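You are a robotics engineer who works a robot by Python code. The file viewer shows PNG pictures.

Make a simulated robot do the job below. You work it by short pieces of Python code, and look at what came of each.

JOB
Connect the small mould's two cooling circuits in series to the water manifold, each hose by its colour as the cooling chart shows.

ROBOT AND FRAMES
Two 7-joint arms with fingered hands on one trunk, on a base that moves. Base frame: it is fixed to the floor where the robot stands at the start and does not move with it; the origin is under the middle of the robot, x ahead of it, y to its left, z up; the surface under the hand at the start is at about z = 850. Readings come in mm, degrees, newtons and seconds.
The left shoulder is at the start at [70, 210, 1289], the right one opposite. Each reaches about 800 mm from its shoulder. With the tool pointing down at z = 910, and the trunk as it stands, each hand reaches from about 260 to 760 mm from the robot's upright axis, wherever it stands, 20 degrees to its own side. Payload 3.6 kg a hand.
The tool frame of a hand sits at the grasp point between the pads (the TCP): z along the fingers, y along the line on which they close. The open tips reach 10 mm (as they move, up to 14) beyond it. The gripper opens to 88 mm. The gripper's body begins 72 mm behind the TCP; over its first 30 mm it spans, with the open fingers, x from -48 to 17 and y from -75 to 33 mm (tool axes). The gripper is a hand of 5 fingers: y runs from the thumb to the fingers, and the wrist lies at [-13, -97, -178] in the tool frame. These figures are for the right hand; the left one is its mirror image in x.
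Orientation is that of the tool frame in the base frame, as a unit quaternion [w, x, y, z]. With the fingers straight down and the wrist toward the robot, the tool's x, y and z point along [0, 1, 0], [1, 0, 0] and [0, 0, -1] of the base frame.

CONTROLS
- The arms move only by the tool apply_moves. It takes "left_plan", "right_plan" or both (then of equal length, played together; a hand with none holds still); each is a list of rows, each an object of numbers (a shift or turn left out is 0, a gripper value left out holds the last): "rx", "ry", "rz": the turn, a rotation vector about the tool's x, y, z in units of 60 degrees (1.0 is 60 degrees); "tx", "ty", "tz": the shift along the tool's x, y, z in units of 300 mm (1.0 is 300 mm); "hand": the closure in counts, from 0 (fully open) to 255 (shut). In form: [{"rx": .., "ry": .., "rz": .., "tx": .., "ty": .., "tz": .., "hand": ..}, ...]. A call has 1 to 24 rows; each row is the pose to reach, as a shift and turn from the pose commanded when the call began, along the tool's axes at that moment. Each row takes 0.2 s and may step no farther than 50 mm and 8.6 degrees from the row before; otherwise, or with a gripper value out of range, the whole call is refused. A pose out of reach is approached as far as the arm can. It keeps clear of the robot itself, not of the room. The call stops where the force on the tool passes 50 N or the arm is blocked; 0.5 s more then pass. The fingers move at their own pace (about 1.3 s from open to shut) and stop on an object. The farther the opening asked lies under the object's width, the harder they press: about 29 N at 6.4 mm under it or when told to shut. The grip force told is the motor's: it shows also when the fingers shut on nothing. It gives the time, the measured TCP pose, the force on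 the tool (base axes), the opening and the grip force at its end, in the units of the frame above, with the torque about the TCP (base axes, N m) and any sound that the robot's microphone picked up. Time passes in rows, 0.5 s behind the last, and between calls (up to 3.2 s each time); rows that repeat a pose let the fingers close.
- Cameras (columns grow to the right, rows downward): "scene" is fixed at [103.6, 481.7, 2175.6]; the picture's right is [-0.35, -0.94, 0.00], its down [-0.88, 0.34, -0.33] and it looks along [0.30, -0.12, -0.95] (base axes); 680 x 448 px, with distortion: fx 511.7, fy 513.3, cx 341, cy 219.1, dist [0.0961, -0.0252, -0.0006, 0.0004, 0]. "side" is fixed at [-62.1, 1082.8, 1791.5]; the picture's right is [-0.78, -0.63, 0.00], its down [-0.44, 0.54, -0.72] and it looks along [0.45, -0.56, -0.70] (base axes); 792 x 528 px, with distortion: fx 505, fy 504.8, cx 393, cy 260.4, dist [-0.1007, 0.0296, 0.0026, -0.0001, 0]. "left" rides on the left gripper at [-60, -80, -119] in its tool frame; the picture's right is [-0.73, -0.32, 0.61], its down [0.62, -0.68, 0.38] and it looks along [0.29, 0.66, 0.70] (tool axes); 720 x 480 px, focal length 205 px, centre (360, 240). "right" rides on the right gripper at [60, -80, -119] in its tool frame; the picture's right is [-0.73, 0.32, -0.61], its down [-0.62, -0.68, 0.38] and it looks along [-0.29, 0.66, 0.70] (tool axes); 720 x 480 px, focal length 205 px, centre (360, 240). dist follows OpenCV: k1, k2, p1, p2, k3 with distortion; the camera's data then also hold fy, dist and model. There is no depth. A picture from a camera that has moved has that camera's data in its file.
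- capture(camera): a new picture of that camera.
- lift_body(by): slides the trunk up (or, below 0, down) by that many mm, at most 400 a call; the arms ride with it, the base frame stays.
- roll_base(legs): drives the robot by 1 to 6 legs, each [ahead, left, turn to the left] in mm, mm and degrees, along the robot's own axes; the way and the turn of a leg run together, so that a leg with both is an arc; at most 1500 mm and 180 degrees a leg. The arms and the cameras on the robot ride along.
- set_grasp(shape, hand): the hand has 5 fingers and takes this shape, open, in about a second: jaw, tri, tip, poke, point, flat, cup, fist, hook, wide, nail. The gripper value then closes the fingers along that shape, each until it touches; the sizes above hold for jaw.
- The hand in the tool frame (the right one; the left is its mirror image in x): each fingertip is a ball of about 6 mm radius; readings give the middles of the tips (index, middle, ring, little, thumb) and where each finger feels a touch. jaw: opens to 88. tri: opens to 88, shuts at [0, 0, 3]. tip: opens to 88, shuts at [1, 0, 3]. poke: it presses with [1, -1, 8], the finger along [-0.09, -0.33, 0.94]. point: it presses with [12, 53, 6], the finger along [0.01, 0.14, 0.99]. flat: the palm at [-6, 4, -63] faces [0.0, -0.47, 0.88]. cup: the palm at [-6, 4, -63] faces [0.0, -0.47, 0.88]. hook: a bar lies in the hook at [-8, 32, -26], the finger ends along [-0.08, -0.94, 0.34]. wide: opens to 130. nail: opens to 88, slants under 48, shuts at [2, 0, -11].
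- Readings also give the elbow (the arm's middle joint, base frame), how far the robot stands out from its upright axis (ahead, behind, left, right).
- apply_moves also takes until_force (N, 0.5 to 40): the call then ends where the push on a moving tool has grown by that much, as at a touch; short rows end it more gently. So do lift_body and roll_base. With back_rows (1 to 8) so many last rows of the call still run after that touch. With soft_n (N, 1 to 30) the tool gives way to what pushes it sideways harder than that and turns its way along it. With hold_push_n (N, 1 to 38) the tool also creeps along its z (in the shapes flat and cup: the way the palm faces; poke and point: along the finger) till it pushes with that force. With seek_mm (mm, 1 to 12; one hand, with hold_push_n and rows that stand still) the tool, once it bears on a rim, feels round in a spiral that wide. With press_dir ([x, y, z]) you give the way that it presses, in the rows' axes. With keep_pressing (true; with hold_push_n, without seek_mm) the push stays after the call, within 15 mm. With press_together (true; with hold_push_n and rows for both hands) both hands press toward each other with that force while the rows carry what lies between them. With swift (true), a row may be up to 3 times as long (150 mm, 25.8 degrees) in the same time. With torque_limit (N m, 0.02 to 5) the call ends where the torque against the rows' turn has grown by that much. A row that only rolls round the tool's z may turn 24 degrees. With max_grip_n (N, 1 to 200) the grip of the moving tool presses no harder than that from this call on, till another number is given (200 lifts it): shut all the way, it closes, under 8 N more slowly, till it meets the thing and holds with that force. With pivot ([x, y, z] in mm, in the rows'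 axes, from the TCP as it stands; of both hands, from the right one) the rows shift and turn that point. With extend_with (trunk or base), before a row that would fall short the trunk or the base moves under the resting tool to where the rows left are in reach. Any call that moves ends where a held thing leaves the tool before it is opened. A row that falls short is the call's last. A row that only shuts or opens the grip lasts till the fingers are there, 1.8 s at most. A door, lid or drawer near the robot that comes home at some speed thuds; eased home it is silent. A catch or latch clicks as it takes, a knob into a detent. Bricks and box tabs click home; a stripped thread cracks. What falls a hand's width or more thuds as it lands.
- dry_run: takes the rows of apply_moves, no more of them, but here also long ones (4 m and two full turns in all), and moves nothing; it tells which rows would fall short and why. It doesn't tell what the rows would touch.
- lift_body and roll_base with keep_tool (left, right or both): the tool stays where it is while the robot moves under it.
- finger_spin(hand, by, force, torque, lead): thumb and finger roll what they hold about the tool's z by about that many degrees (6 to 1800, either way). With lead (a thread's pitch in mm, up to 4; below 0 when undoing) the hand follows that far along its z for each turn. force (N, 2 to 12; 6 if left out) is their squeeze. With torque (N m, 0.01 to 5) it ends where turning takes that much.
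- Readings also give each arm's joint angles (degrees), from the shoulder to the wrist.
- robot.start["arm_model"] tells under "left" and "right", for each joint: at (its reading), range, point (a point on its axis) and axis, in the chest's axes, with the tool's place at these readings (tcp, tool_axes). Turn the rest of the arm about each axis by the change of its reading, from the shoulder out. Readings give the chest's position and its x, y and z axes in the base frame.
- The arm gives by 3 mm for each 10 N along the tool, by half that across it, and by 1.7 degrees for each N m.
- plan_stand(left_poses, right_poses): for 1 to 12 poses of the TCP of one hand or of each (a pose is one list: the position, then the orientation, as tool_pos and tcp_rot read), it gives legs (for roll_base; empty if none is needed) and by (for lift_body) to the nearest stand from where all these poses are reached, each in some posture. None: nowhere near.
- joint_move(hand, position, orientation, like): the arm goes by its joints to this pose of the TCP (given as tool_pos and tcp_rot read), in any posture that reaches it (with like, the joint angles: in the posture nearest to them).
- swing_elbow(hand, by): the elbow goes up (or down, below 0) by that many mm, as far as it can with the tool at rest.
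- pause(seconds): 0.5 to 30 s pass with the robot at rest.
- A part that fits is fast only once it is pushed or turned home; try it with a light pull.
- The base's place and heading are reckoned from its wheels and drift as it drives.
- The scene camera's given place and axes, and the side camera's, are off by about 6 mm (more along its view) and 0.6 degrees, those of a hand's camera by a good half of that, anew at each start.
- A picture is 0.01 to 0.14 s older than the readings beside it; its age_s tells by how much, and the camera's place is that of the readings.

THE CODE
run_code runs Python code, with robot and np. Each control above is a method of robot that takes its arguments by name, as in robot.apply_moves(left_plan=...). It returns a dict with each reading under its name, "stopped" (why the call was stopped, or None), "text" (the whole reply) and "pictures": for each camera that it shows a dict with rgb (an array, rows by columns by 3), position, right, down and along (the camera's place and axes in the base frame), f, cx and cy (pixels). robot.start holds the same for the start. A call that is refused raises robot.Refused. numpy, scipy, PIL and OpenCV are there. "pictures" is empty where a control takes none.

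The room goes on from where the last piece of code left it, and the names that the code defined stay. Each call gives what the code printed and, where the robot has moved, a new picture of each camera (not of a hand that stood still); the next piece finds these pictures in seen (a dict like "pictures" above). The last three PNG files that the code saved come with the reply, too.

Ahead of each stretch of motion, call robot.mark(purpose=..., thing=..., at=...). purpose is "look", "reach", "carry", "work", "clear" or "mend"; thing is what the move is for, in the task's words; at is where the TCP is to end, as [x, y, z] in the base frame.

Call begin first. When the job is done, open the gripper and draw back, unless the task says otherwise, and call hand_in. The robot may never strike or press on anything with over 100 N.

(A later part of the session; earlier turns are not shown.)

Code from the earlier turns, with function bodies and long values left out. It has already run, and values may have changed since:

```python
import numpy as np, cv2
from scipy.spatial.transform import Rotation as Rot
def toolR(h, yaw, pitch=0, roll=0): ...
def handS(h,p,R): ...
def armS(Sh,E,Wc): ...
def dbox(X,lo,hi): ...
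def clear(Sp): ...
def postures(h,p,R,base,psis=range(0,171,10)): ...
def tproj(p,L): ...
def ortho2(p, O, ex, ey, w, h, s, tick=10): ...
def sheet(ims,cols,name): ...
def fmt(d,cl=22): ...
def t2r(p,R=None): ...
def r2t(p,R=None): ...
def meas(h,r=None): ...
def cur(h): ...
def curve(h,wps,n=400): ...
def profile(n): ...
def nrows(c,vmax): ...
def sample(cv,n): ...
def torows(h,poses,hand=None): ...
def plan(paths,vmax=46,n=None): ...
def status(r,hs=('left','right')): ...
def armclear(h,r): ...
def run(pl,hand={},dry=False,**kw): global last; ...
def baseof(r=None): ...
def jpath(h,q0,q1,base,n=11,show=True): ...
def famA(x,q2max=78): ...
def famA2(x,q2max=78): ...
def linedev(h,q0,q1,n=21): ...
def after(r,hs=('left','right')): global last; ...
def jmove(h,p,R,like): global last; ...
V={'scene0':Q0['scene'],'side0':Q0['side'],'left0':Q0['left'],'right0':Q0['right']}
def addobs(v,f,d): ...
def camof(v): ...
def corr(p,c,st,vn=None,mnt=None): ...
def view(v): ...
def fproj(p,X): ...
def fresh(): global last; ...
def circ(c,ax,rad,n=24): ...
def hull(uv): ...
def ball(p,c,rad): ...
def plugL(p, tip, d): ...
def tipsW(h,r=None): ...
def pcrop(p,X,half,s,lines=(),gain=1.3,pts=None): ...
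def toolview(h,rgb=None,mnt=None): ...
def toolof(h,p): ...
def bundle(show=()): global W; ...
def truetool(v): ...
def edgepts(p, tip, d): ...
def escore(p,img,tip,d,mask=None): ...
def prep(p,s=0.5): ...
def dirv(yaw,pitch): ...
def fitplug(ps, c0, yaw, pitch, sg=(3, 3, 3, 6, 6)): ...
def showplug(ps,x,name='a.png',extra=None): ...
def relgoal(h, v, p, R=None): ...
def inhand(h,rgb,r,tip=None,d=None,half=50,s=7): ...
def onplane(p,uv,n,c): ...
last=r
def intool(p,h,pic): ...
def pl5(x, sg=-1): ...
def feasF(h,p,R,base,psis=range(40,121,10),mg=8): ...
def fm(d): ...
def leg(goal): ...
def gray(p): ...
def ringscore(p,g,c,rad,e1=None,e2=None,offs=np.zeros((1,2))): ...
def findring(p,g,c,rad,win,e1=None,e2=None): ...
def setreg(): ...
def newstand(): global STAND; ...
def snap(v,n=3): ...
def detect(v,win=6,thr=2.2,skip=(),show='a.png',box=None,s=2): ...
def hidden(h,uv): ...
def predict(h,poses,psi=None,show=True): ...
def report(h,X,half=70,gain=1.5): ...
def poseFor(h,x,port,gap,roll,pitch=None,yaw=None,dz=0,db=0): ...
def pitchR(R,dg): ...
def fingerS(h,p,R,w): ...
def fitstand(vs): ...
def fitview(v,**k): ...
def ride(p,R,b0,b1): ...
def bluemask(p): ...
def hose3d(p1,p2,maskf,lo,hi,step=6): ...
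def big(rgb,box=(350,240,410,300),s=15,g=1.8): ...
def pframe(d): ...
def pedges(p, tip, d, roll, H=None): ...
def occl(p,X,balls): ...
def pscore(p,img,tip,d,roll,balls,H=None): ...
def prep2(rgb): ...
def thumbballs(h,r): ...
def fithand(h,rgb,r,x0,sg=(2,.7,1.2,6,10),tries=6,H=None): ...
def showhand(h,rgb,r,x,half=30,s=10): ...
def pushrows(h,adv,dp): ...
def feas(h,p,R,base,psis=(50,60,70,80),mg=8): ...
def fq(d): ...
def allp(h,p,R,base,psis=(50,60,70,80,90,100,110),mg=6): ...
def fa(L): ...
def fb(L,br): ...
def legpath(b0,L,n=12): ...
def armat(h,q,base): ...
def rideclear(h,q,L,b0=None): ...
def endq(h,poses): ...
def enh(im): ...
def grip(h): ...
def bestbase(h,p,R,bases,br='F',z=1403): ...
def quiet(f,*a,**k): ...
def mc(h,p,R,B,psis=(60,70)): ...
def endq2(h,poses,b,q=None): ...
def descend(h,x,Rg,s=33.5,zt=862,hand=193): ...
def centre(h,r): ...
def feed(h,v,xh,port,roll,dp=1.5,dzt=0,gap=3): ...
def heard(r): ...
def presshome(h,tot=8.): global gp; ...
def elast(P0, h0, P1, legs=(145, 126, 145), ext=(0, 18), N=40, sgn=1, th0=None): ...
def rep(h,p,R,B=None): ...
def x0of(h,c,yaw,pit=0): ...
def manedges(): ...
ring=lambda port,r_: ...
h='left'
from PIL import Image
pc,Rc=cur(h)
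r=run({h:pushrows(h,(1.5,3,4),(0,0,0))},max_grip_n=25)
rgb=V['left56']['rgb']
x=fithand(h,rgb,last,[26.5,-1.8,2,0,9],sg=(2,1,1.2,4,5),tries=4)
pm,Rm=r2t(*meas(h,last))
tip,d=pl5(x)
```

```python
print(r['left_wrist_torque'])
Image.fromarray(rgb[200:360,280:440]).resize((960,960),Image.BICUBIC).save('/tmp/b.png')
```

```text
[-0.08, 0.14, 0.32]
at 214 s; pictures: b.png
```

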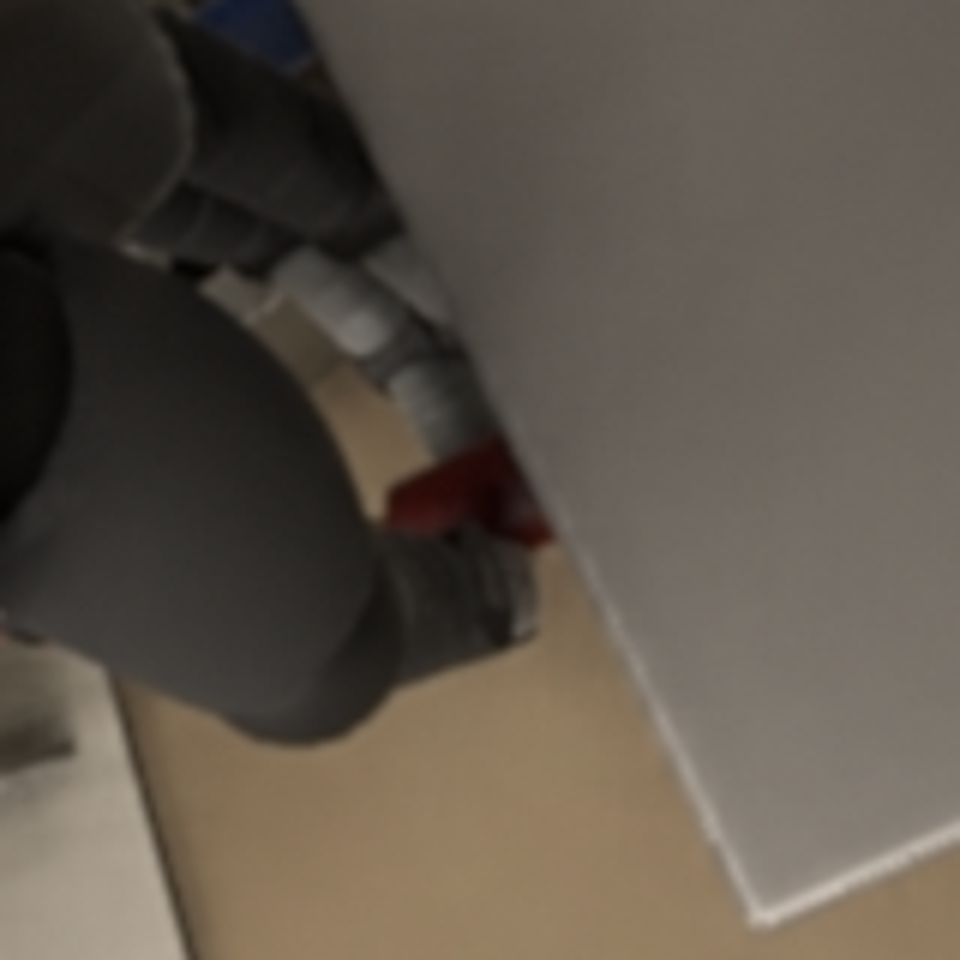

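```python
pc,Rc=cur(h);print(pc)
Rn=toolR(h,1,6,20);pn=np.array([558.0,259.0,903.0])
robot.mark(purpose='mend',thing='red hose plug in RETURN',at=list(t2r(pn,Rn)[0]))
P=[(pc+[-k,0,0],Rc) for k in(4,8.5,12.5,14,14)]
from scipy.spatial.transform import Slerp
sl=Slerp([0,1],Rot.from_matrix([Rc,Rn]));p1=P[-1][0]
P+=[(p1+(pn-p1)*t,sl(t).as_matrix()) for t in(.25,.65,.92,1)]
r=run({h:P},hand={h:[255,255,255,192,192,192,192,192,192]})
v=snap('left57');rgb=V['left57']['rgb']
x=fithand(h,rgb,last,[37,-2,2,0,9],sg=(2,1,1.2,4,5),tries=4)
pm,Rm=r2t(*meas(h,last));tip,d=pl5(x);print('dir',(Rm@d).round(3).tolist(),'tip',pm+Rm@tip,'sleeve',pm+Rm@(tip-33.7*d),'toolx',(-Rm[:,0]).round(3).tolist())
showhand(h,rgb,last,x,half=40,s=8).save('/tmp/a.png')
```

```text
[582.  258.9 903.1]
left rows 9 off [-2.   0.6 -2.2] 0.55
t 216.4 stopped None trunk [52.7, 369.5, 1406.6] base [48.5, 367.8, -3.7]
left T [556.  259.6 900.8] F [-0.8 -0.5 -1. ] w 22.2 g 0.0 q [69.1, 15.4, -124.1, 91.2, -113.2, 71.4, 27.4] sw 75 clr {'sign': 49, 'mould': 134, 'man': 18, 'wall': 76}
   left joints allow a turn about the tool's z of : [70.0, -320.0]
   stops so far : 1
   [37.0, -1.6, 2.4, 3.2, 10.2] 10 210.1 tip [-36.4   0.4   8.9]
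   [37.3, -1.7, 2.0, 1.6, 9.8] 9 208.9 tip [-36.7  -0.7   8.4]
   [37.4, -2.0, 1.5, 0.7, 10.6] 58 202.7 tip [-36.8  -1.6   8.4]
dir [0.995, 0.052, -0.086] tip [593.1 259.3 895.9] sleeve [559.6 257.5 898.9] toolx [0.993, 0.06, 0.1]
at 216 s; pictures: scene, right, left, side, a.png
```

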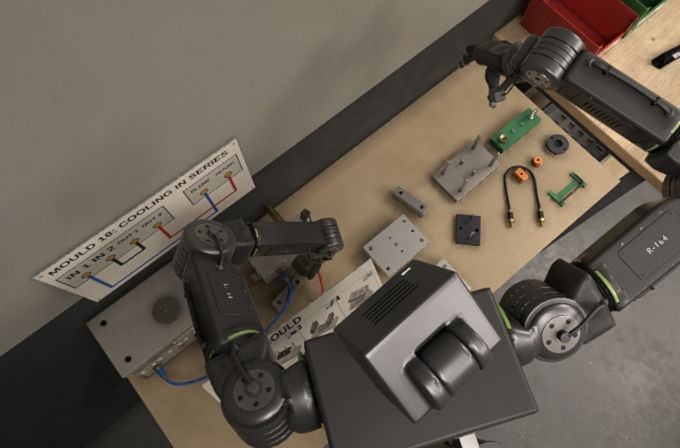

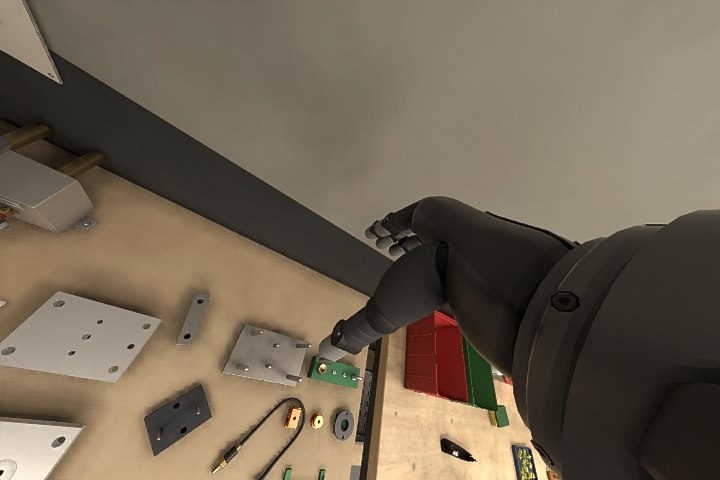

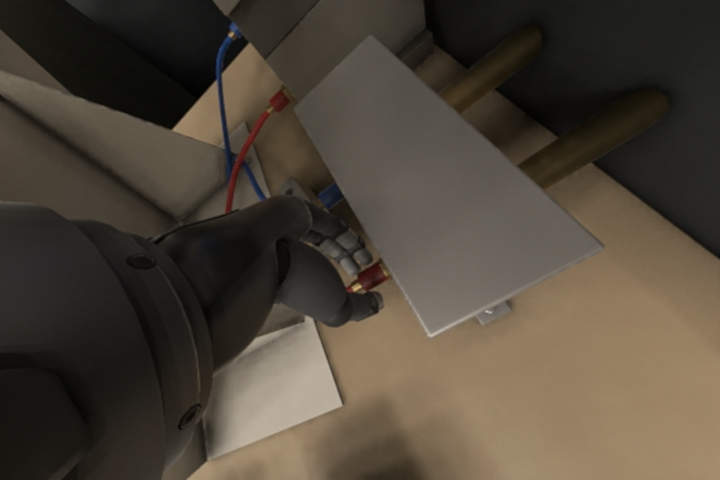

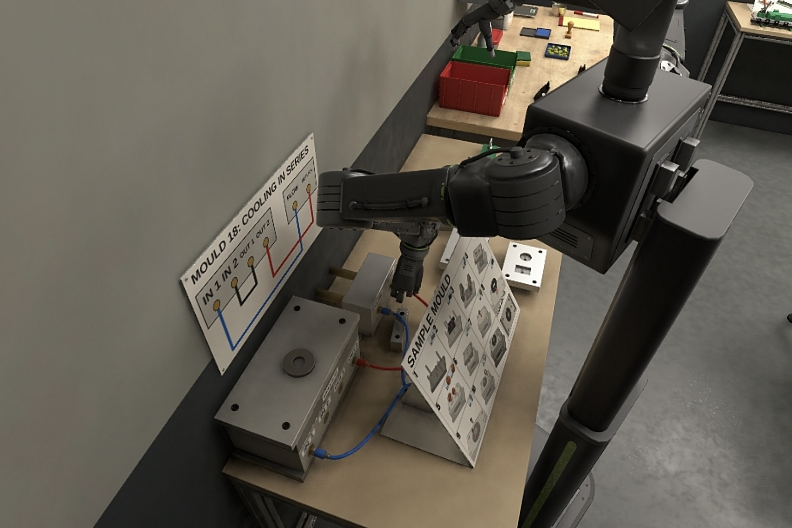

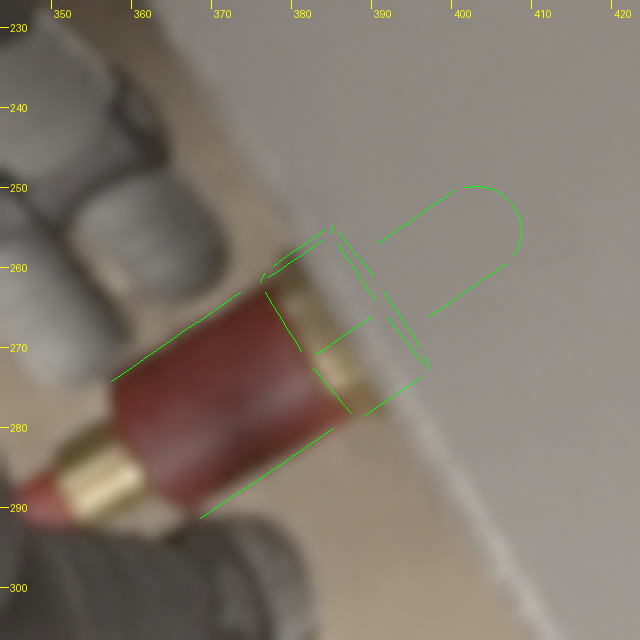

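```python
pc,Rc=cur(h)
r=run({h:[(pc+[.3,-.5,.3],Rc)]*3},hand={h:255},max_grip_n=12)
print(centre(h,r),r['left_fingertips'],r['left_wrist_torque'])
v=snap('left58');rgb=V['left58']['rgb']
x=fithand(h,rgb,last,[37.5,-1.5,2,0,8],sg=(2,1,1.2,4,5),tries=4)
pm,Rm=r2t(*meas(h,last));tip,d=pl5(x);print('dir',(Rm@d).round(3).tolist(),'tip',pm+Rm@tip,'sleeve',pm+Rm@(tip-33.7*d),'toolx',(-Rm[:,0]).round(3).tolist())
showhand(h,rgb,last,x,half=40,s=8).save('/tmp/a.png')
```

```text
left rows 3 off [-1.6  1.1 -1.1] 0.55
t 218.2 stopped None trunk [52.5, 369.5, 1406.6] base [48.5, 367.8, -3.7]
left T [556.7 259.6 902.2] F [-1.5 -0.2  0.3] w 11.5 g 9.2 q [69.2, 15.4, -124.1, 91.2, -113.1, 71.4, 27.3] sw 75 clr {'sign': 50, 'mould': 134, 'man': 18, 'wall': 75}
   left_mean force : [-0.7, -0.47, -0.09]
   left_touch : [[-6.6, 6.9, 3.3], [5.2, 5.9, 3.6], None, None, [-0.2, -8.7, 1.9]]
   right_mean force : [-0.07, -0.18, 0.13]
   left joints allow a turn about the tool's z of : [70.0, -320.0]
   stops so far : 1
mid of tips [ 0.2 -1.1  2.8] mid of touches [-0.4 -1.1  2.7]
[-0.1 -1.1  2.7] [[-7.5, 11.0, 3.1], [7.8, 8.8, 3.4], [21.2, -6.0, -53.1], [30.0, -5.6, -57.3], [0.2, -12.1, 2.3]] [-0.04, 0.03, 0.07]
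   [37.2, -1.6, 2.3, 1.6, 9.2] 7 193.3 tip [-36.7  -0.5   8.2]
   [37.2, -1.7, 2.3, 1.8, 8.9] 7 193.1 tip [-36.8  -0.5   8.1]
   [37.1, -1.9, 2.1, 1.8, 9.3] 59 186.6 tip [-36.6  -0.8   8.1]
dir [0.998, 0.033, -0.06] tip [594.1 258.6 898.3] sleeve [560.4 257.5 900.3] toolx [0.993, 0.06, 0.1]
at 218 s; pictures: scene, left, side, a.png
```

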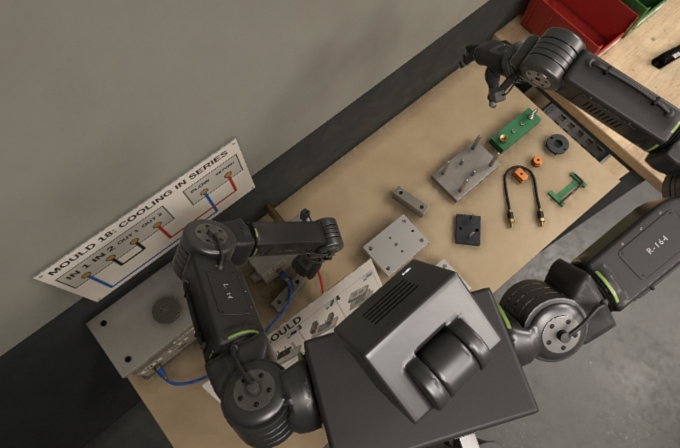

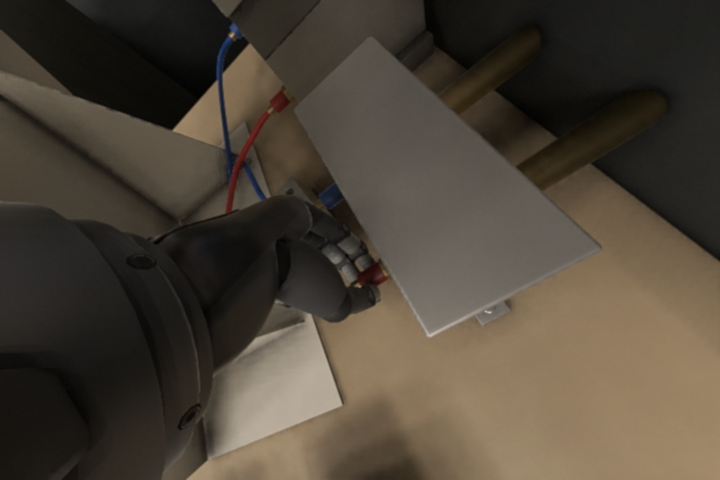

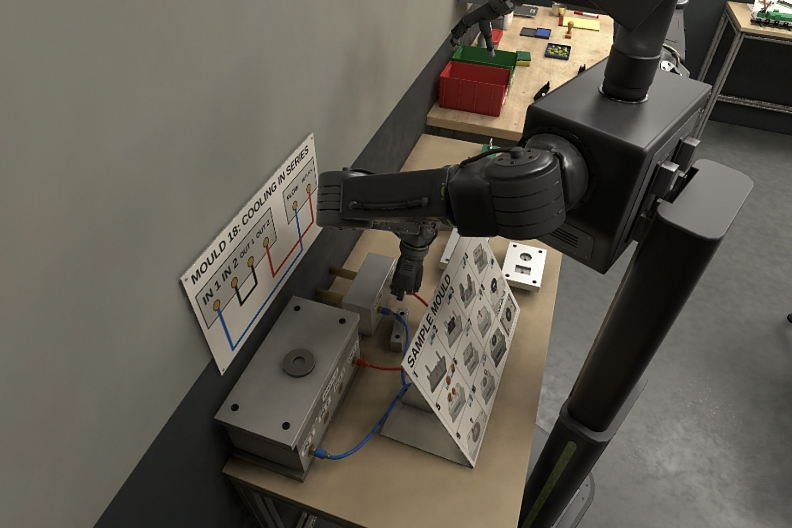

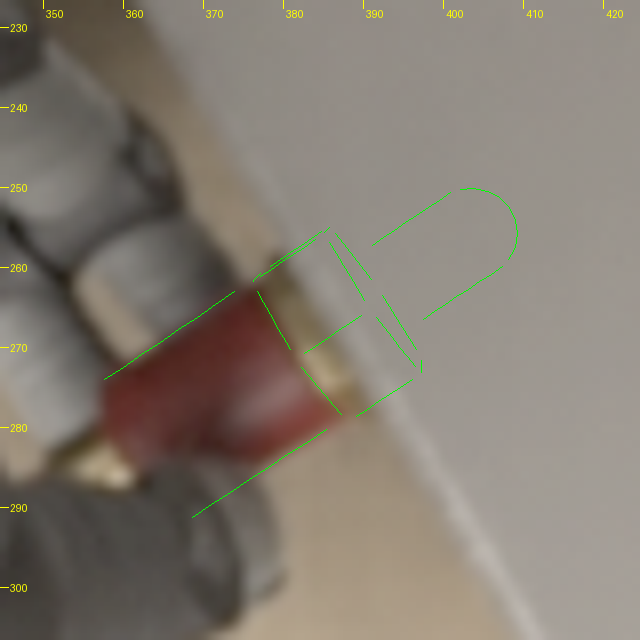

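```python
gp=np.array([0,-1.1,2.7])
pc,Rc=cur(h)
robot.mark(purpose='work',thing='red hose plug in RETURN',at=list(t2r(pc+[8,0,0],Rc)[0]))
r=run({h:pushrows(h,(2,5,8,11,14,17,19),(0,)*7)},max_grip_n=23)
print(centre(h,r),r['left_fingertips'],heard(r),r['left_wrist_torque'])
v=snap('left59');rgb=V['left59']['rgb']
x=fithand(h,rgb,last,[32,-1.5,2,0,8],sg=(3,1,1.2,4,5),tries=4)
pm,Rm=r2t(*meas(h,last));tip,d=pl5(x);print('dir',(Rm@d).round(3).tolist(),'tip',pm+Rm@tip,'sleeve',pm+Rm@(tip-33.7*d),'toolx',(-Rm[:,0]).round(3).tolist())
print([ (pm+Rm@np.array(f)).round(1).tolist() for f in r['left_fingertips']])
showhand(h,rgb,last,x,half=40,s=8).save('/tmp/a.png')
```

```text
left rows 7 off [-17.5   1.3  -0.4] 0.93
t 220.0 stopped None trunk [45.2, 367.2, 1407.0] base [48.3, 367.7, -3.7]
left T [559.8 260.  902.9] F [-33.6   2.    0. ] w 6.8 g 23.0 q [69.2, 15.9, -123.5, 89.0, -111.3, 70.6, 23.9] sw 74 clr {'sign': 55, 'mould': 133, 'man': 14, 'wall': 84}
   left_touch : [[-5.8, 6.9, 3.7], [4.2, 7.4, 4.4], None, None, [0.4, -8.2, 1.8]]
   left joints allow a turn about the tool's z of : [70.0, -320.0]
   heard : snap
   stops so far : 1
mid of tips [ 0.2 -1.4  2.5] mid of touches [-0.2 -0.5  2.9]
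[-0.  -1.   2.7] [[-6.3, 10.6, 3.3], [5.5, 7.9, 2.8], [21.0, -4.3, -55.3], [31.8, -4.4, -59.4], [0.7, -12.1, 2.0]] snap [-0.05, 0.2, 0.17]
   [34.2, -1.8, 2.5, 1.0, 8.4] 59 165.9 tip [-33.8  -1.2   7.5]
   [34.2, -1.7, 2.6, 0.8, 8.6] 10 162.3 tip [-33.8  -1.2   7.7]
   [34.1, -1.6, 2.6, 0.9, 9.2] 26 162.1 tip [-33.6  -1.1   8. ]
dir [0.998, 0.027, -0.055] tip [594.2 258.4 899.3] sleeve [560.6 257.5 901.1] toolx [0.994, 0.06, 0.088]
[[566.1, 269.2, 896.8], [554.4, 266.1, 897.2], [533.3, 272.8, 954.4], [522.2, 273.4, 957.3], [559.6, 247.9, 905.0]]
at 220 s; pictures: scene, right, left, side, a.png
```

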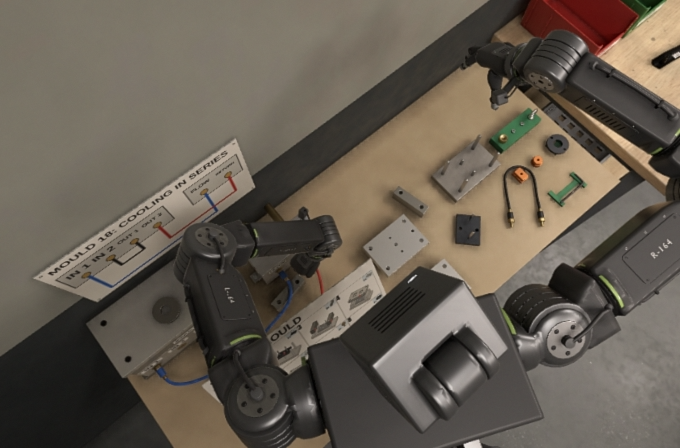

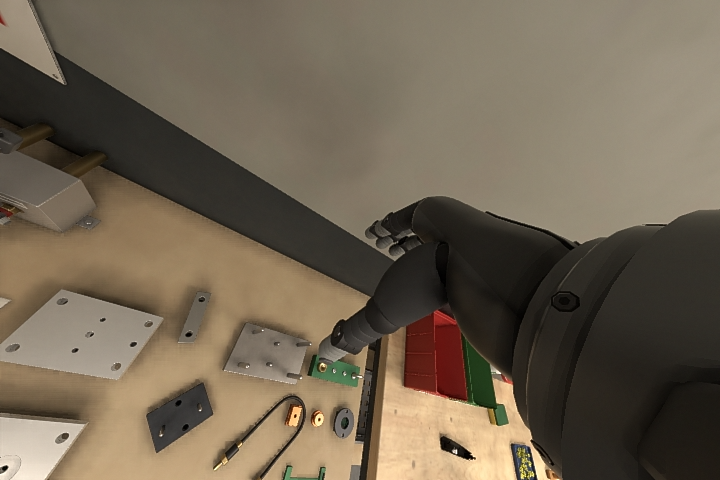

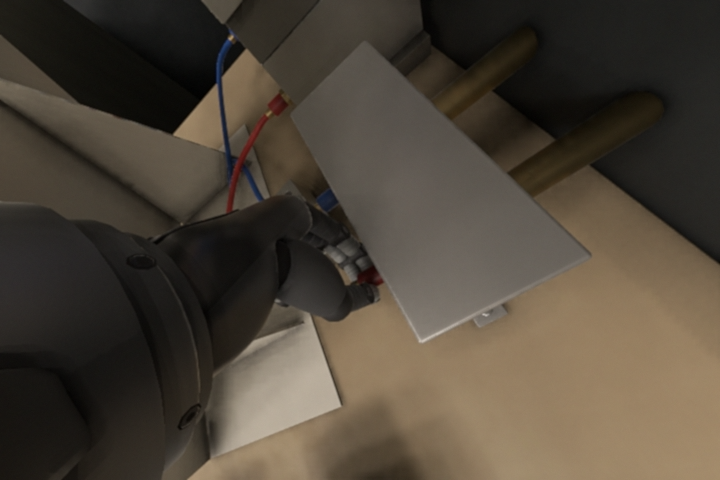

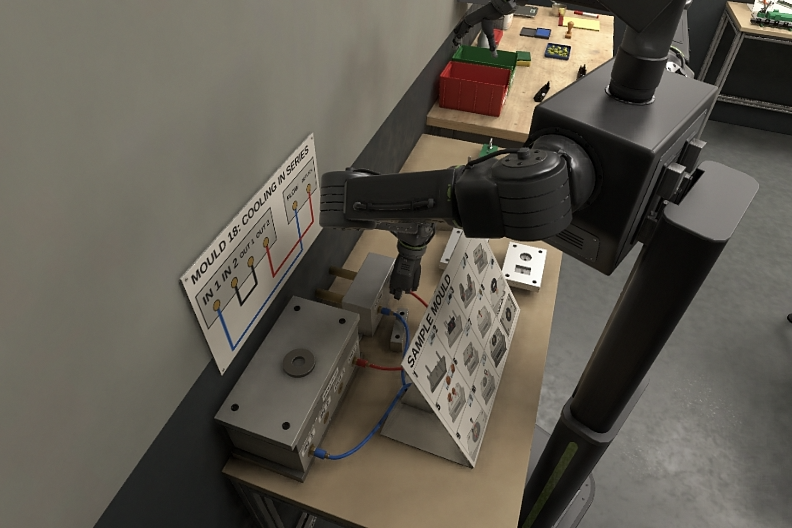

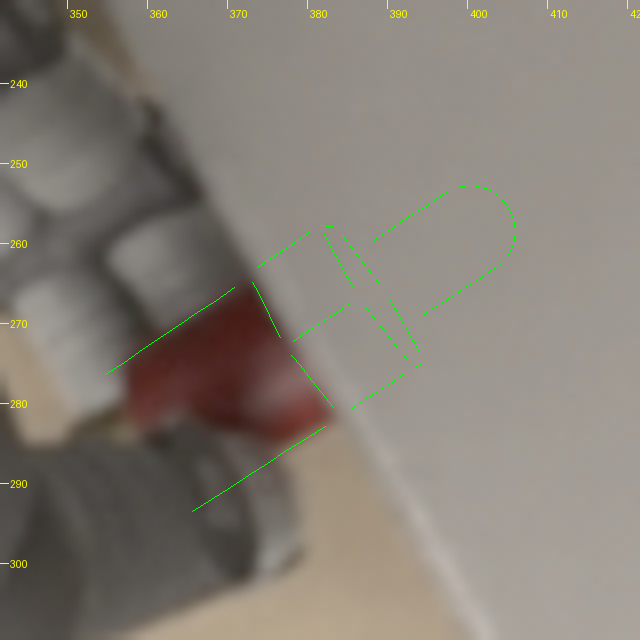

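```python
pc,Rc=cur(h)
robot.mark(purpose='work',thing='red hose plug in RETURN (light pull)',at=list(t2r(pc+[-20,0,0],Rc)[0]))
r=run({h:pushrows(h,(-6,-13,-18,-21,-22),(0,)*5)},max_grip_n=14)
print(centre(h,r),r['left_fingertips'],heard(r),r['left_wrist_torque'])
v=snap('left60');rgb=V['left60']['rgb']
x=fithand(h,rgb,last,[37,-1.5,2,0,8],sg=(3,1,1.2,4,5),tries=4)
pm,Rm=r2t(*meas(h,last));tip,d=pl5(x);print('dir',(Rm@d).round(3).tolist(),'tip',pm+Rm@tip,'sleeve',pm+Rm@(tip-33.7*d),'toolx',(-Rm[:,0]).round(3).tolist())
print([ (pm+Rm@np.array(f)).round(1).tolist() for f in r['left_fingertips']])
showhand(h,rgb,last,x,half=40,s=8).save('/tmp/a.png')
```

```text
left rows 5 off [ 1.5  1.5 -1.2] 0.77
t 221.5 stopped None trunk [54.5, 368.7, 1406.4] base [48.7, 367.9, -3.7]
left T [556.8 260.  902.1] F [8.  1.1 0.6] w 3.4 g 13.4 q [69.1, 15.5, -123.9, 91.6, -113.5, 71.8, 27.9] sw 75 clr {'sign': 49, 'mould': 134, 'man': 18, 'wall': 74}
   left_touch : [[-7.9, 6.5, 4.6], [3.1, 5.0, 4.9], None, None, [-1.9, -8.8, 2.8]]
   left joints allow a turn about the tool's z of : [70.0, -320.0]
   stops so far : 1
mid of tips [-1.8 -1.7  3.4] mid of touches [-2.2 -1.5  3.8]
[-2.  -1.6  3.6] [[-8.3, 9.8, 4.2], [5.2, 7.7, 3.4], [21.0, -4.3, -55.3], [31.8, -4.4, -59.4], [-2.1, -12.1, 3.0]] None [0.02, -0.07, 0.03]
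   [39.3, -2.3, 2.9, 1.1, 8.2] 4 184.4 tip [-38.9  -1.5   8.4]
   [39.1, -2.3, 2.7, 0.6, 9.9] 4 178.2 tip [-38.5  -1.9   9.4]
   [39.2, -2.2, 3.0, 1.3, 8.7] 26 178.0 tip [-38.8  -1.3   9. ]
dir [0.999, 0.034, -0.037] tip [596.4 258.2 898.7] sleeve [562.8 257.  900. ] toolx [0.993, 0.063, 0.103]
[[565.3, 268.3, 895.7], [551.9, 265.8, 895.8], [529.5, 272.9, 953.1], [518.3, 273.5, 955.9], [559.6, 247.7, 903.6]]
at 222 s; pictures: scene, right, left, side, a.png
```

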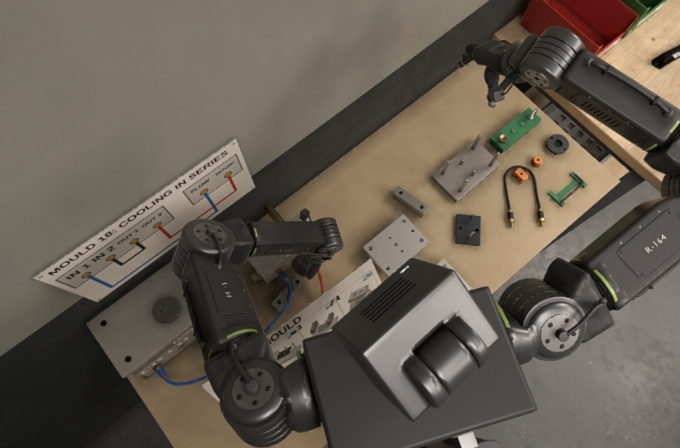

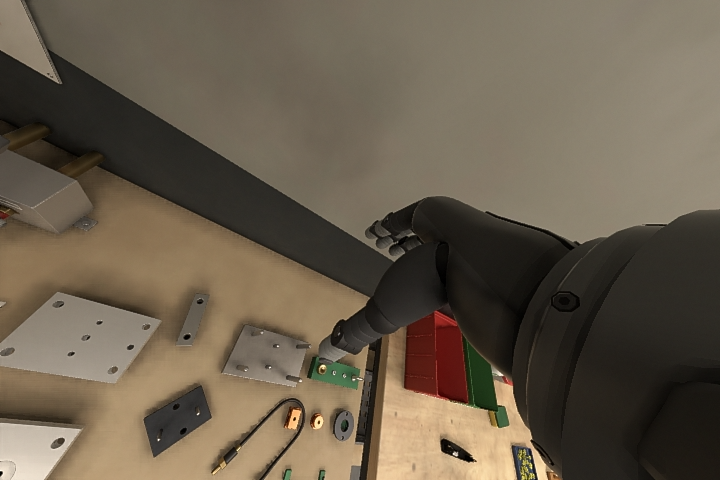

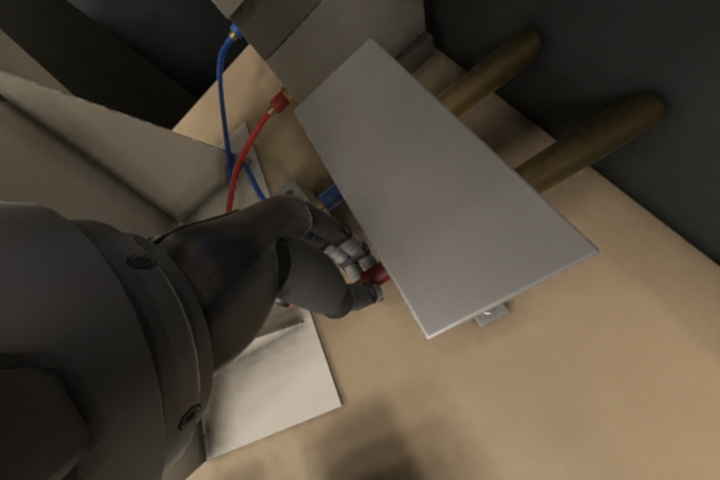

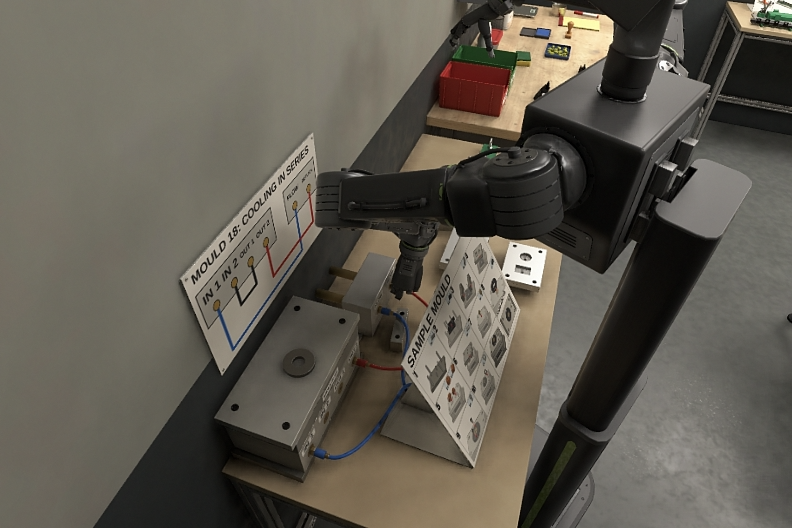

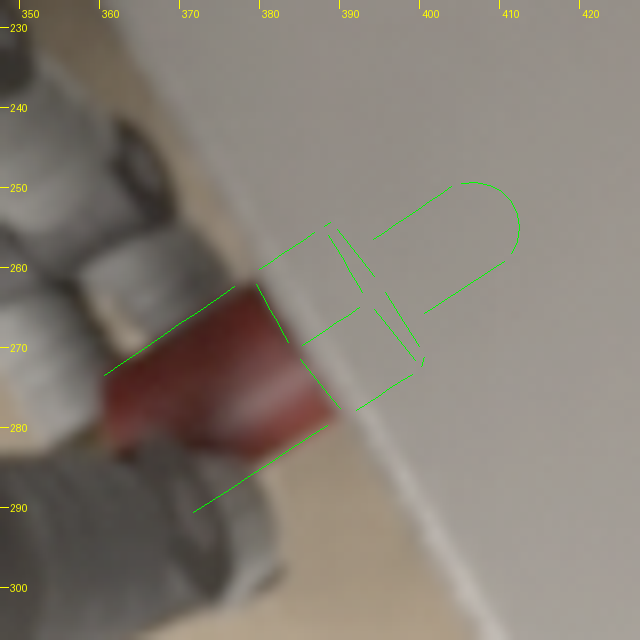

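```python
print(baseof(), last['left_joint angles'], last['right_joint angles'], last['trunk travel left (down, up)'])
print([ (j['range']) for j in robot.start['arm_model']['left']['joints']] if 'joints' in robot.start['arm_model']['left'] else robot.start['arm_model']['left'])
```

```text
(np.float64(168.798428461242), np.float64(335.0961748098819), np.float64(-23.635325714588287), np.float64(1406.4)) [69.1, 15.5, -123.9, 91.6, -113.5, 71.8, 27.9] [123.2, 71.9, -109.8, 111.2, 86.7, -64.3, 28.7] [-942.0, -2.0]
{'at': [-12.22, 117.08, 25.57, 117.0, 94.52, -58.61, 42.79], 'range': [[-66.0, 170.0], [-23.0, 147.0], [-147.0, 147.0], [2.0, 144.0], [-164.0, 164.0], [-81.0, 81.0], [-172.0, 172.0]], 'point': [[67.0, 141.5, 0.4], [67.0, 209.4, 0.4], [75.7, 291.3, 41.5], [124.2, 476.7, 142.6], [215.3, 443.2, 153.3], [376.6, 328.5, 146.2], [409.8, 328.6, 102.4]], 'axis': [[0.0, -1.0, -0.0007], [0.9778, 0.0001, -0.2094], [-0.0953, -0.89, -0.4458], [0.2539, 0.4113, -0.8754], [-0.8143, 0.5793, 0.0359], [-0.5403, -0.734, -0.4115], [-0.6051, -0.0009, 0.7962]], 'slides': [False, False, False, False, False, False, False], 'tcp': [474.2, 316.1, -31.2], 'tool_axes': [[-0.0008, 1.0, 0.0005], [1.0, 0.0008, 0.0041], [0.0041, 0.0005, -1.0]]}
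at 222 s; pictures: none, as the robot has not moved
```

```python
import time
kA=np.array([312.3,-236.1,862.]);Rg=toolR(h,142,2.5,4)
t0=time.time()
def mg2(h,p,R,B,psis=(55,65,75)):
    L=[x for x in postures(h,np.array(p,float),R,tuple(B[:3])+(B[3] if len(B)>3 else 1405,),psis) if famA2(x,95) and x[1][5]>0]
    return (round(min(x[2] for x in L)) if len(L)>=len(psis) else -1)
for hd in(-40,-20,0,20):
    print('hd',hd)
    for a in(-250,-175,-100,-25,50):
        print(a,[mg2(h,kA,Rg,(a,b,hd)) for b in(-500,-400,-300,-200,-100,0,100)])
print(time.time()-t0)
print('free plug')
for a in(380,410,440,470,500):
    row=[]
    for b in(660,690,720,745):
        F,th,X=elast((549,557.5),180,np.array([a,b]),legs=(90,126,90),sgn=-1)
        row.append('%4d/%4d'%(np.linalg.norm(F),th))
    print(a,row)
```

```text
hd -40
-250 [-1, -1, 20, 24, -1, -1, -1]
-175 [-1, -1, -1, 31, 24, 22, -1]
-100 [-1, -1, -1, 27, 18, 16, -1]
-25 [-1, -1, -1, 21, 12, 11, 11]
50 [-1, -1, -1, -1, -1, -1, 7]
hd -20
-250 [-1, -1, -1, -1, -1, -1, -1]
-175 [12, 21, 25, 20, -1, -1, -1]
-100 [-1, 29, 21, 15, 12, -1, -1]
-25 [-1, -1, 16, 9, 8, 6, -1]
50 [-1, -1, 11, -1, 2, 2, -1]
hd 0
-250 [-1, -1, -1, -1, -1, -1, -1]
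-175 [-1, -1, -1, -1, -1, -1, -1]
-100 [16, 19, 13, 9, -1, -1, -1]
-25 [23, 15, 9, 6, 2, -1, -1]
50 [27, 12, 4, 2, -1, -1, -1]
hd 20
-250 [-1, -1, -1, -1, -1, -1, -1]
-175 [-1, -1, -1, -1, -1, -1, -1]
-100 [-1, -1, -1, -1, -1, -1, -1]
-25 [16, 10, 5, -1, -1, -1, -1]
50 [14, 7, 3, -1, -1, -1, -1]
1.4124536514282227
free plug
380 ['  56/  93', '  42/  94', '  79/  97', ' 139/ 100']
410 ['  71/  78', '  38/  80', '  55/  84', ' 104/  88']
440 ['  82/  63', '  40/  67', '  43/  72', '  87/  76']
470 ['  83/  48', '  36/  54', '  39/  60', '  82/  66']
500 ['  69/  34', '  24/  42', '  45/  49', '  89/  56']
at 222 s; pictures: none, as the robot has not moved
```

```python
PK=[((312,-236,862),(142,2.5,4)),((330,-250,990),(140,0,4)),((315,-265,1090),(110,0,4)),((290,-265,1160),(60,10,4)),((280,-230,1230),(0,22,4))]
for B in [(-100,-200,-40),(-140,-200,-40),(-175,-150,-40),(-140,-250,-33),(-140,-300,-25),(-175,-250,-30),(-120,-100,-50),(-150,-50,-50),(-100,-50,-60),(-60,0,-60),(-200,-100,-40)]:
    print(B,[mg2(h,p,toolR(h,*o),B) for p,o in PK])
qr=np.array(last['right_joint angles'])
for B in [(-140,-200,-40),(-150,-50,-50)]:
    L=leg(B);print(L);rideclear('right',qr,L)
    p,R,Sp=armat('right',qr,B+(1406,));print(Sp[:,:3].min(0),Sp[:,:3].max(0))
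```

```text
(-100, -200, -40) [27, 7, -1, -1, -1]
(-140, -200, -40) [29, 10, 2, -1, -1]
(-175, -150, -40) [27, 14, 9, -1, -1]
(-140, -250, -33) [28, 11, 4, -1, -1]
(-140, -300, -25) [26, 12, 6, -1, -1]
(-175, -250, -30) [27, 14, 9, -1, -1]
(-120, -100, -50) [27, 10, 3, -1, -1]
(-150, -50, -50) [26, 14, 9, -1, -1]
(-100, -50, -60) [31, 8, -1, -1, -1]
(-60, 0, -60) [22, 9, 4, -1, -1]
(-200, -100, -40) [26, 17, 11, -1, -1]
[19.784039116721928, -619.5952937812071, -16.364674285411724]
right {'sign': 369, 'mould': 650, 'man': 521, 'wall': 190} end [  58.3 -761.1 1332.9] a range [-140.  169.]
[-320.9 -807.7 1332.5] [  81.8 -441.6 1510.2]
[-24.65320150796373, -503.76662494255595, -26.364674285411724]
right {'sign': 369, 'mould': 650, 'man': 521, 'wall': 190} end [ -52.2 -637.  1332.9] a range [-150.  169.]
[-413.5 -684.1 1332.5] [ -30.1 -271.8 1510.2]
at 222 s; pictures: none, as the robot has not moved
```

```python
def best_o(p,yaw,B,ps=(-25,-15,0,15,30),rs=(-10,5,20,35,50)):
    print(p,'yaw',yaw)
    for pi in ps: print('   pitch',pi,[mg2(h,p,toolR(h,yaw,pi,ro),B,(55,70)) for ro in rs])
B=(-175,-150,-40)
for p,o in PK[1:]: best_o(p,o[0],B)
for p,o in PK: rep(h,p,toolR(h,*o),B+(1405,))
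```

```text
(330, -250, 990) yaw 140
   pitch -25 [18, 10, 7, 2, 1]
   pitch -15 [17, 11, 9, 9, 5]
   pitch 0 [19, 14, 12, 12, 12]
   pitch 15 [15, 18, 16, 15, 8]
   pitch 30 [-1, 4, 8, 6, 0]
(315, -265, 1090) yaw 110
   pitch -25 [6, 1, -1, -1, 3]
   pitch -15 [8, 4, 2, 4, 6]
   pitch 0 [9, 9, 8, 9, 9]
   pitch 15 [-1, 4, 8, 7, 1]
   pitch 30 [-1, -1, -1, -1, -1]
(290, -265, 1160) yaw 60
   pitch -25 [-1, 3, 0, -1, -1]
   pitch -15 [-1, -1, 3, -1, -1]
   pitch 0 [-1, -1, 4, 6, 4]
   pitch 15 [-1, -1, -1, 0, 1]
   pitch 30 [-1, -1, -1, -1, -1]
(280, -230, 1230) yaw 0
   pitch -25 [-1, -1, -1, -1, -1]
   pitch -15 [-1, -1, -1, -1, -1]
   pitch 0 [-1, -1, -1, -1, -1]
   pitch 15 [-1, -1, -1, -1, -1]
   pitch 30 [-1, -1, -1, -1, -1]
[ 312 -236  862] {'sign': 316, 'mould': 609, 'man': 406, 'wall': 313} 50 m20 c233 | 55 m26 c224 | 60 m33 c216 | 65 m39 c208 | 70 m41 c202 | 80 m36 c192 [  55.   44. -107.   66.  -48.   38.   82.]
[ 330 -250  990] {'sign': 331, 'mould': 637, 'man': 453, 'wall': 299} 50 m7 c280 | 55 m14 c265 | 60 m21 c251 | 65 m28 c238 | 70 m37 c225 | 80 m31 c202 [  79.   55. -118.   88.  -53.   40.   96.]
[ 315 -265 1090] {'sign': 367, 'mould': 679, 'man': 508, 'wall': 294} 50 m3 c315 | 55 m9 c315 | 60 m15 c315 | 65 m20 c298 | 70 m17 c282 | 80 m11 c252 [  97.   50. -125.   92.  -48.   61.   80.]
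[ 290 -265 1160] {'sign': 456, 'mould': 772, 'man': 590, 'wall': 351}  
[ 280 -230 1230] {'sign': 427, 'mould': 748, 'man': 590, 'wall': 432}
at 222 s; pictures: none, as the robot has not moved
```

```python
def mcl(h,p,R,B,psis=(60,72)):
    L=[x for x in postures(h,np.array(p,float),R,tuple(B[:3])+(B[3] if len(B)>3 else 1405,),psis) if famA2(x,95) and x[1][5]>0]
    return '%2d/%3d'%(min(x[2] for x in L),min(x[3] for x in L)) if len(L)>=len(psis) else '  -   '
T=[((547,557.5,902),(0,5,21)),((547,627.5,902),(0,5,21)),((400,705,862),(85,2,4)),((480,730,1150),(0,15,10)),((500,700,1050),(0,10,10))]
for hd in(-35,-20,-5):
  for a in(20,70,110,150):
    for b in(400,455,520):
        print(hd,a,b,' | '.join(mcl(h,p,toolR(h,*o),(a,b,hd)) for p,o in T))
for p,o in T: print(clear(handS(h,np.array(p,float),toolR(h,*o))))
```

```text
-35 20 400   -    |   -    |   -    |   -    |   -   
-35 20 455 14/ 26 |   -    |   -    |   -    |   -   
-35 20 520 13/ 31 | 14/ 31 |   -    |   -    |   -   
-35 70 400   -    |   -    |   -    |   -    |   -   
-35 70 455 12/ 34 |   -    |   -    |   -    |   -   
-35 70 520 12/ 38 | 12/ 36 |   -    |   -    |   -   
-35 110 400   -    |   -    |   -    |   -    |   -   
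-35 110 455 10/ 38 |   -    |   -    |   -    |   -   
-35 110 520 10/ 43 | 10/ 40 |   -    |   -    |   -   
-35 150 400   -    |   -    |   -    |   -    |   -   
-35 150 455  8/ 43 |   -    |   -    |   -    |   -   
-35 150 520  9/ 48 |  8/ 45 |   -    |   -    |   -   
-20 20 400 15/ 18 | 17/ 21 |   -    |   -    |   -   
-20 20 455 15/ 22 | 16/ 25 |  8/ 63 |   -    |   -   
-20 20 520 14/ 25 | 15/ 29 | 12/ 67 |   -    |   -   
-20 70 400 13/ 26 | 15/ 25 |   -    |   -    |   -   
-20 70 455 13/ 32 | 14/ 30 |   -    |   -    |   -   
-20 70 520 13/ 35 | 13/ 35 | 15/ 71 |   -    |   -   
-20 110 400 12/ 33 | 13/ 29 |   -    |   -    |   -   
-20 110 455 12/ 37 | 12/ 34 |   -    |   -    |   -   
-20 110 520 12/ 40 | 12/ 39 | 17/ 74 |   -    |   -   
-20 150 400 10/ 37 | 11/ 31 |   -    |   -    |   -   
-20 150 455 10/ 42 | 10/ 38 |   -    |   -    |   -   
-20 150 520 10/ 45 | 10/ 44 | 19/ 76 |   -    |   -   
-5 20 400 17/ 12 | 18/ 18 |  4/ 57 |   -    |   -   
-5 20 455 16/ 14 | 17/ 21 |  7/ 61 |   -    |   -   
-5 20 520 15/ 14 | 16/ 24 |  9/ 64 |   -    |   -   
-5 70 400 15/ 20 | 16/ 23 |  6/ 61 |   -    |   -   
-5 70 455 14/ 24 | 15/ 27 |  9/ 65 |   -    |   -   
-5 70 520 14/ 25 | 14/ 30 | 13/ 68 |   -    |   -   
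-5 110 400 13/ 27 | 15/ 27 |  7/ 64 |   -    |   -   
-5 110 455 13/ 32 | 14/ 31 | 11/ 68 |   -    |   -   
-5 110 520 12/ 34 | 13/ 35 | 16/ 71 |   -    |   -   
-5 150 400 12/ 34 | 13/ 31 |  8/ 67 |   -    |   -   
-5 150 455 10/ 37 | 12/ 36 | 13/ 71 |   -    |   -   
-5 150 520 10/ 39 | 10/ 39 | 13/ 74 |   -    |   -   
{'sign': np.float64(29.48957017164608), 'mould': np.float64(25.2247663559167), 'man': np.float64(150.4803904702753), 'wall': np.float64(126.59985150146656)}
{'sign': np.float64(26.4874528248272), 'mould': np.float64(25.2247663559167), 'man': np.float64(218.52551342453168), 'wall': np.float64(126.59985150146656)}
{'sign': np.float64(52.241621110077645), 'mould': np.float64(63.60213589636837), 'man': np.float64(281.76317551236446), 'wall': np.float64(210.57472731580236)}
{'sign': np.float64(117.33031344897637), 'mould': np.float64(171.93990715151813), 'man': np.float64(405.9264055387562), 'wall': np.float64(215.84391678985588)}
{'sign': np.float64(54.68702493316668), 'mould': np.float64(88.56664389021486), 'man': np.float64(327.7264723214721), 'wall': np.float64(184.57566796163223)}
at 222 s; pictures: none, as the robot has not moved
```

```python
def raw(p,o,B,psis=(40,50,60,70,80,90)):
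    print(p,o,B)
    for x in postures(h,np.array(p,float),toolR(h,*o),tuple(B)+(1405,),psis):
        if x[1][2]<0 and x[1][5]>-20: print('   ',x[0],x[1].round(),round(x[2]),round(x[3]))
raw((400,705,862),(85,2,4),(150,455,-20))
raw((440,690,862),(75,2,4),(150,455,-20))
raw((400,705,862),(85,2,4),(110,500,-15))
raw((547,557.5,902),(0,5,21),(110,500,-15))
raw((480,730,1150),(0,15,10),(0,520,-10))
raw((480,730,1150),(0,15,10),(-80,560,-10))
raw((480,730,1150),(0,25,20),(-80,560,-10))
raw((380,-330,1230),(0,25,10),(-175,-150,-40))
```

```text
(400, 705, 862) (85, 2, 4) (150, 455, -20)
    40 [  56.   61. -131.  105.  -97.   45.   58.] 16 71
    50 [  41.   65. -111.  105. -102.   53.   56.] 28 72
    60 [  23.   67.  -88.  105. -107.   61.   54.] 20 72
    70 [   4.   65.  -65.  105. -111.   69.   51.] 12 72
    80 [  -9.   60.  -46.  105. -116.   76.   48.] 5 71
(440, 690, 862) (75, 2, 4) (150, 455, -20)
    40 [  66.   53. -140.  101.  -91.   47.   51.] 7 63
    50 [  56.   58. -125.  101.  -97.   54.   50.] 22 64
    60 [  43.   61. -107.  101. -102.   62.   49.] 19 65
    70 [  27.   62.  -86.  101. -108.   70.   47.] 11 66
    80 [  12.   60.  -67.  101. -113.   77.   44.] 4 66
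(400, 705, 862) (85, 2, 4) (110, 500, -15)
    40 [  72.   41. -146.   98.  -78.   41.   54.] 1 69
    50 [  65.   47. -134.   98.  -86.   48.   56.] 13 71
    60 [  56.   51. -121.   98.  -92.   56.   56.] 25 73
    70 [  45.   54. -105.   98.  -98.   64.   55.] 17 74
    80 [  32.   55.  -88.   98. -104.   71.   54.] 10 74
    90 [  20.   54.  -71.   98. -110.   79.   51.] 2 73
(547, 557.5, 902) (0, 5, 21) (110, 500, -15)
    50 [  82.   20. -143.   95. -110.   53.   17.] 4 42
    60 [  76.   26. -134.   95. -115.   60.   13.] 13 41
    70 [  70.   30. -124.   95. -120.   67.    9.] 14 39
    80 [  63.   34. -113.   95. -125.   73.    5.] 8 36
    90 [  54.   36. -101.   95. -130.   79.    0.] 2 29
(480, 730, 1150) (0, 15, 10) (0, 520, -10)
(480, 730, 1150) (0, 15, 10) (-80, 560, -10)
    50 [ 117.   34. -141.  104.  -96.   74.   -8.] 6 219
(480, 730, 1150) (0, 25, 20) (-80, 560, -10)
    50 [ 120.   39. -145.  113. -107.   64.    6.] 2 233
    60 [ 113.   45. -135.  113. -111.   72.    3.] 9 230
    70 [ 104.   50. -122.  113. -115.   80.   -0.] 1 228
(380, -330, 1230) (0, 25, 10) (-175, -150, -40)
at 222 s; pictures: none, as the robot has not moved
```

```python
def mbest(p,o,B,psis=(50,60,70)):
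    L=[x for x in postures(h,np.array(p,float),toolR(h,*o),tuple(B[:3])+(1405,),psis) if x[1][2]<0 and x[1][5]>0 and x[1][0]>0]
    return round(max([x[2] for x in L],default=-1))
for z in(1150,1230):
  for ah,lf in((450,150),(450,300),(550,150),(550,300),(630,200)):
    for yaw in(0,40,80):
        print(z,ah,lf,'relyaw',yaw,[[mbest((ah,lf,z),(yaw,pi,ro),(0,0,0)) for ro in(-15,5,25)] for pi in(0,20,40)])
```

```text
1150 450 150 relyaw 0 [[-1, -1, 9], [-1, -1, 10], [-1, -1, 7]]
1150 450 150 relyaw 40 [[-1, -1, 10], [-1, -1, 11], [-1, -1, -1]]
1150 450 150 relyaw 80 [[-1, -1, 13], [-1, -1, 8], [-1, -1, -1]]
1150 450 300 relyaw 0 [[-1, 0, 3], [-1, -1, 10], [-1, -1, 7]]
1150 450 300 relyaw 40 [[-1, -1, 5], [-1, -1, 6], [-1, -1, -1]]
1150 450 300 relyaw 80 [[-1, -1, 6], [-1, -1, 1], [-1, -1, -1]]
1150 550 150 relyaw 0 [[-1, -1, 12], [-1, 1, 14], [-1, -1, 9]]
1150 550 150 relyaw 40 [[-1, -1, 10], [-1, -1, 9], [-1, -1, -1]]
1150 550 150 relyaw 80 [[-1, -1, 11], [-1, -1, 1], [-1, -1, -1]]
1150 550 300 relyaw 0 [[-1, 2, 9], [-1, 4, 13], [-1, 1, 15]]
1150 550 300 relyaw 40 [[-1, -1, 5], [-1, -1, 6], [-1, -1, 6]]
1150 550 300 relyaw 80 [[-1, -1, 6], [-1, -1, 4], [-1, -1, -1]]
1150 630 200 relyaw 0 [[-1, -1, 9], [-1, 6, 17], [-1, 6, 19]]
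1150 630 200 relyaw 40 [[-1, -1, 2], [-1, -1, 8], [-1, -1, 3]]
1150 630 200 relyaw 80 [[-1, -1, -1], [-1, -1, -1], [-1, -1, -1]]
1230 450 150 relyaw 0 [[-1, -1, 11], [-1, -1, 10], [-1, -1, 7]]
1230 450 150 relyaw 40 [[-1, -1, 9], [-1, -1, 5], [-1, -1, -1]]
1230 450 150 relyaw 80 [[-1, -1, 12], [-1, -1, 0], [-1, -1, -1]]
1230 450 300 relyaw 0 [[-1, -1, -1], [-1, -1, 2], [-1, -1, -1]]
1230 450 300 relyaw 40 [[-1, -1, 2], [-1, -1, 1], [-1, -1, -1]]
1230 450 300 relyaw 80 [[-1, -1, 3], [-1, -1, 0], [-1, -1, -1]]
1230 550 150 relyaw 0 [[-1, -1, 7], [-1, -1, 12], [-1, -1, 12]]
1230 550 150 relyaw 40 [[-1, -1, 2], [-1, -1, 3], [-1, -1, -1]]
1230 550 150 relyaw 80 [[-1, -1, 3], [-1, -1, -1], [-1, -1, -1]]
1230 550 300 relyaw 0 [[-1, -1, 3], [-1, 3, 8], [-1, -1, 12]]
1230 550 300 relyaw 40 [[-1, -1, 3], [-1, -1, 3], [-1, -1, 3]]
1230 550 300 relyaw 80 [[-1, -1, 2], [-1, -1, -1], [-1, -1, -1]]
1230 630 200 relyaw 0 [[-1, -1, 2], [-1, 1, 11], [-1, 4, 15]]
1230 630 200 relyaw 40 [[-1, -1, -1], [-1, -1, 2], [-1, -1, -1]]
1230 630 200 relyaw 80 [[-1, -1, -1], [-1, -1, -1], [-1, -1, -1]]
at 222 s; pictures: none, as the robot has not moved
```

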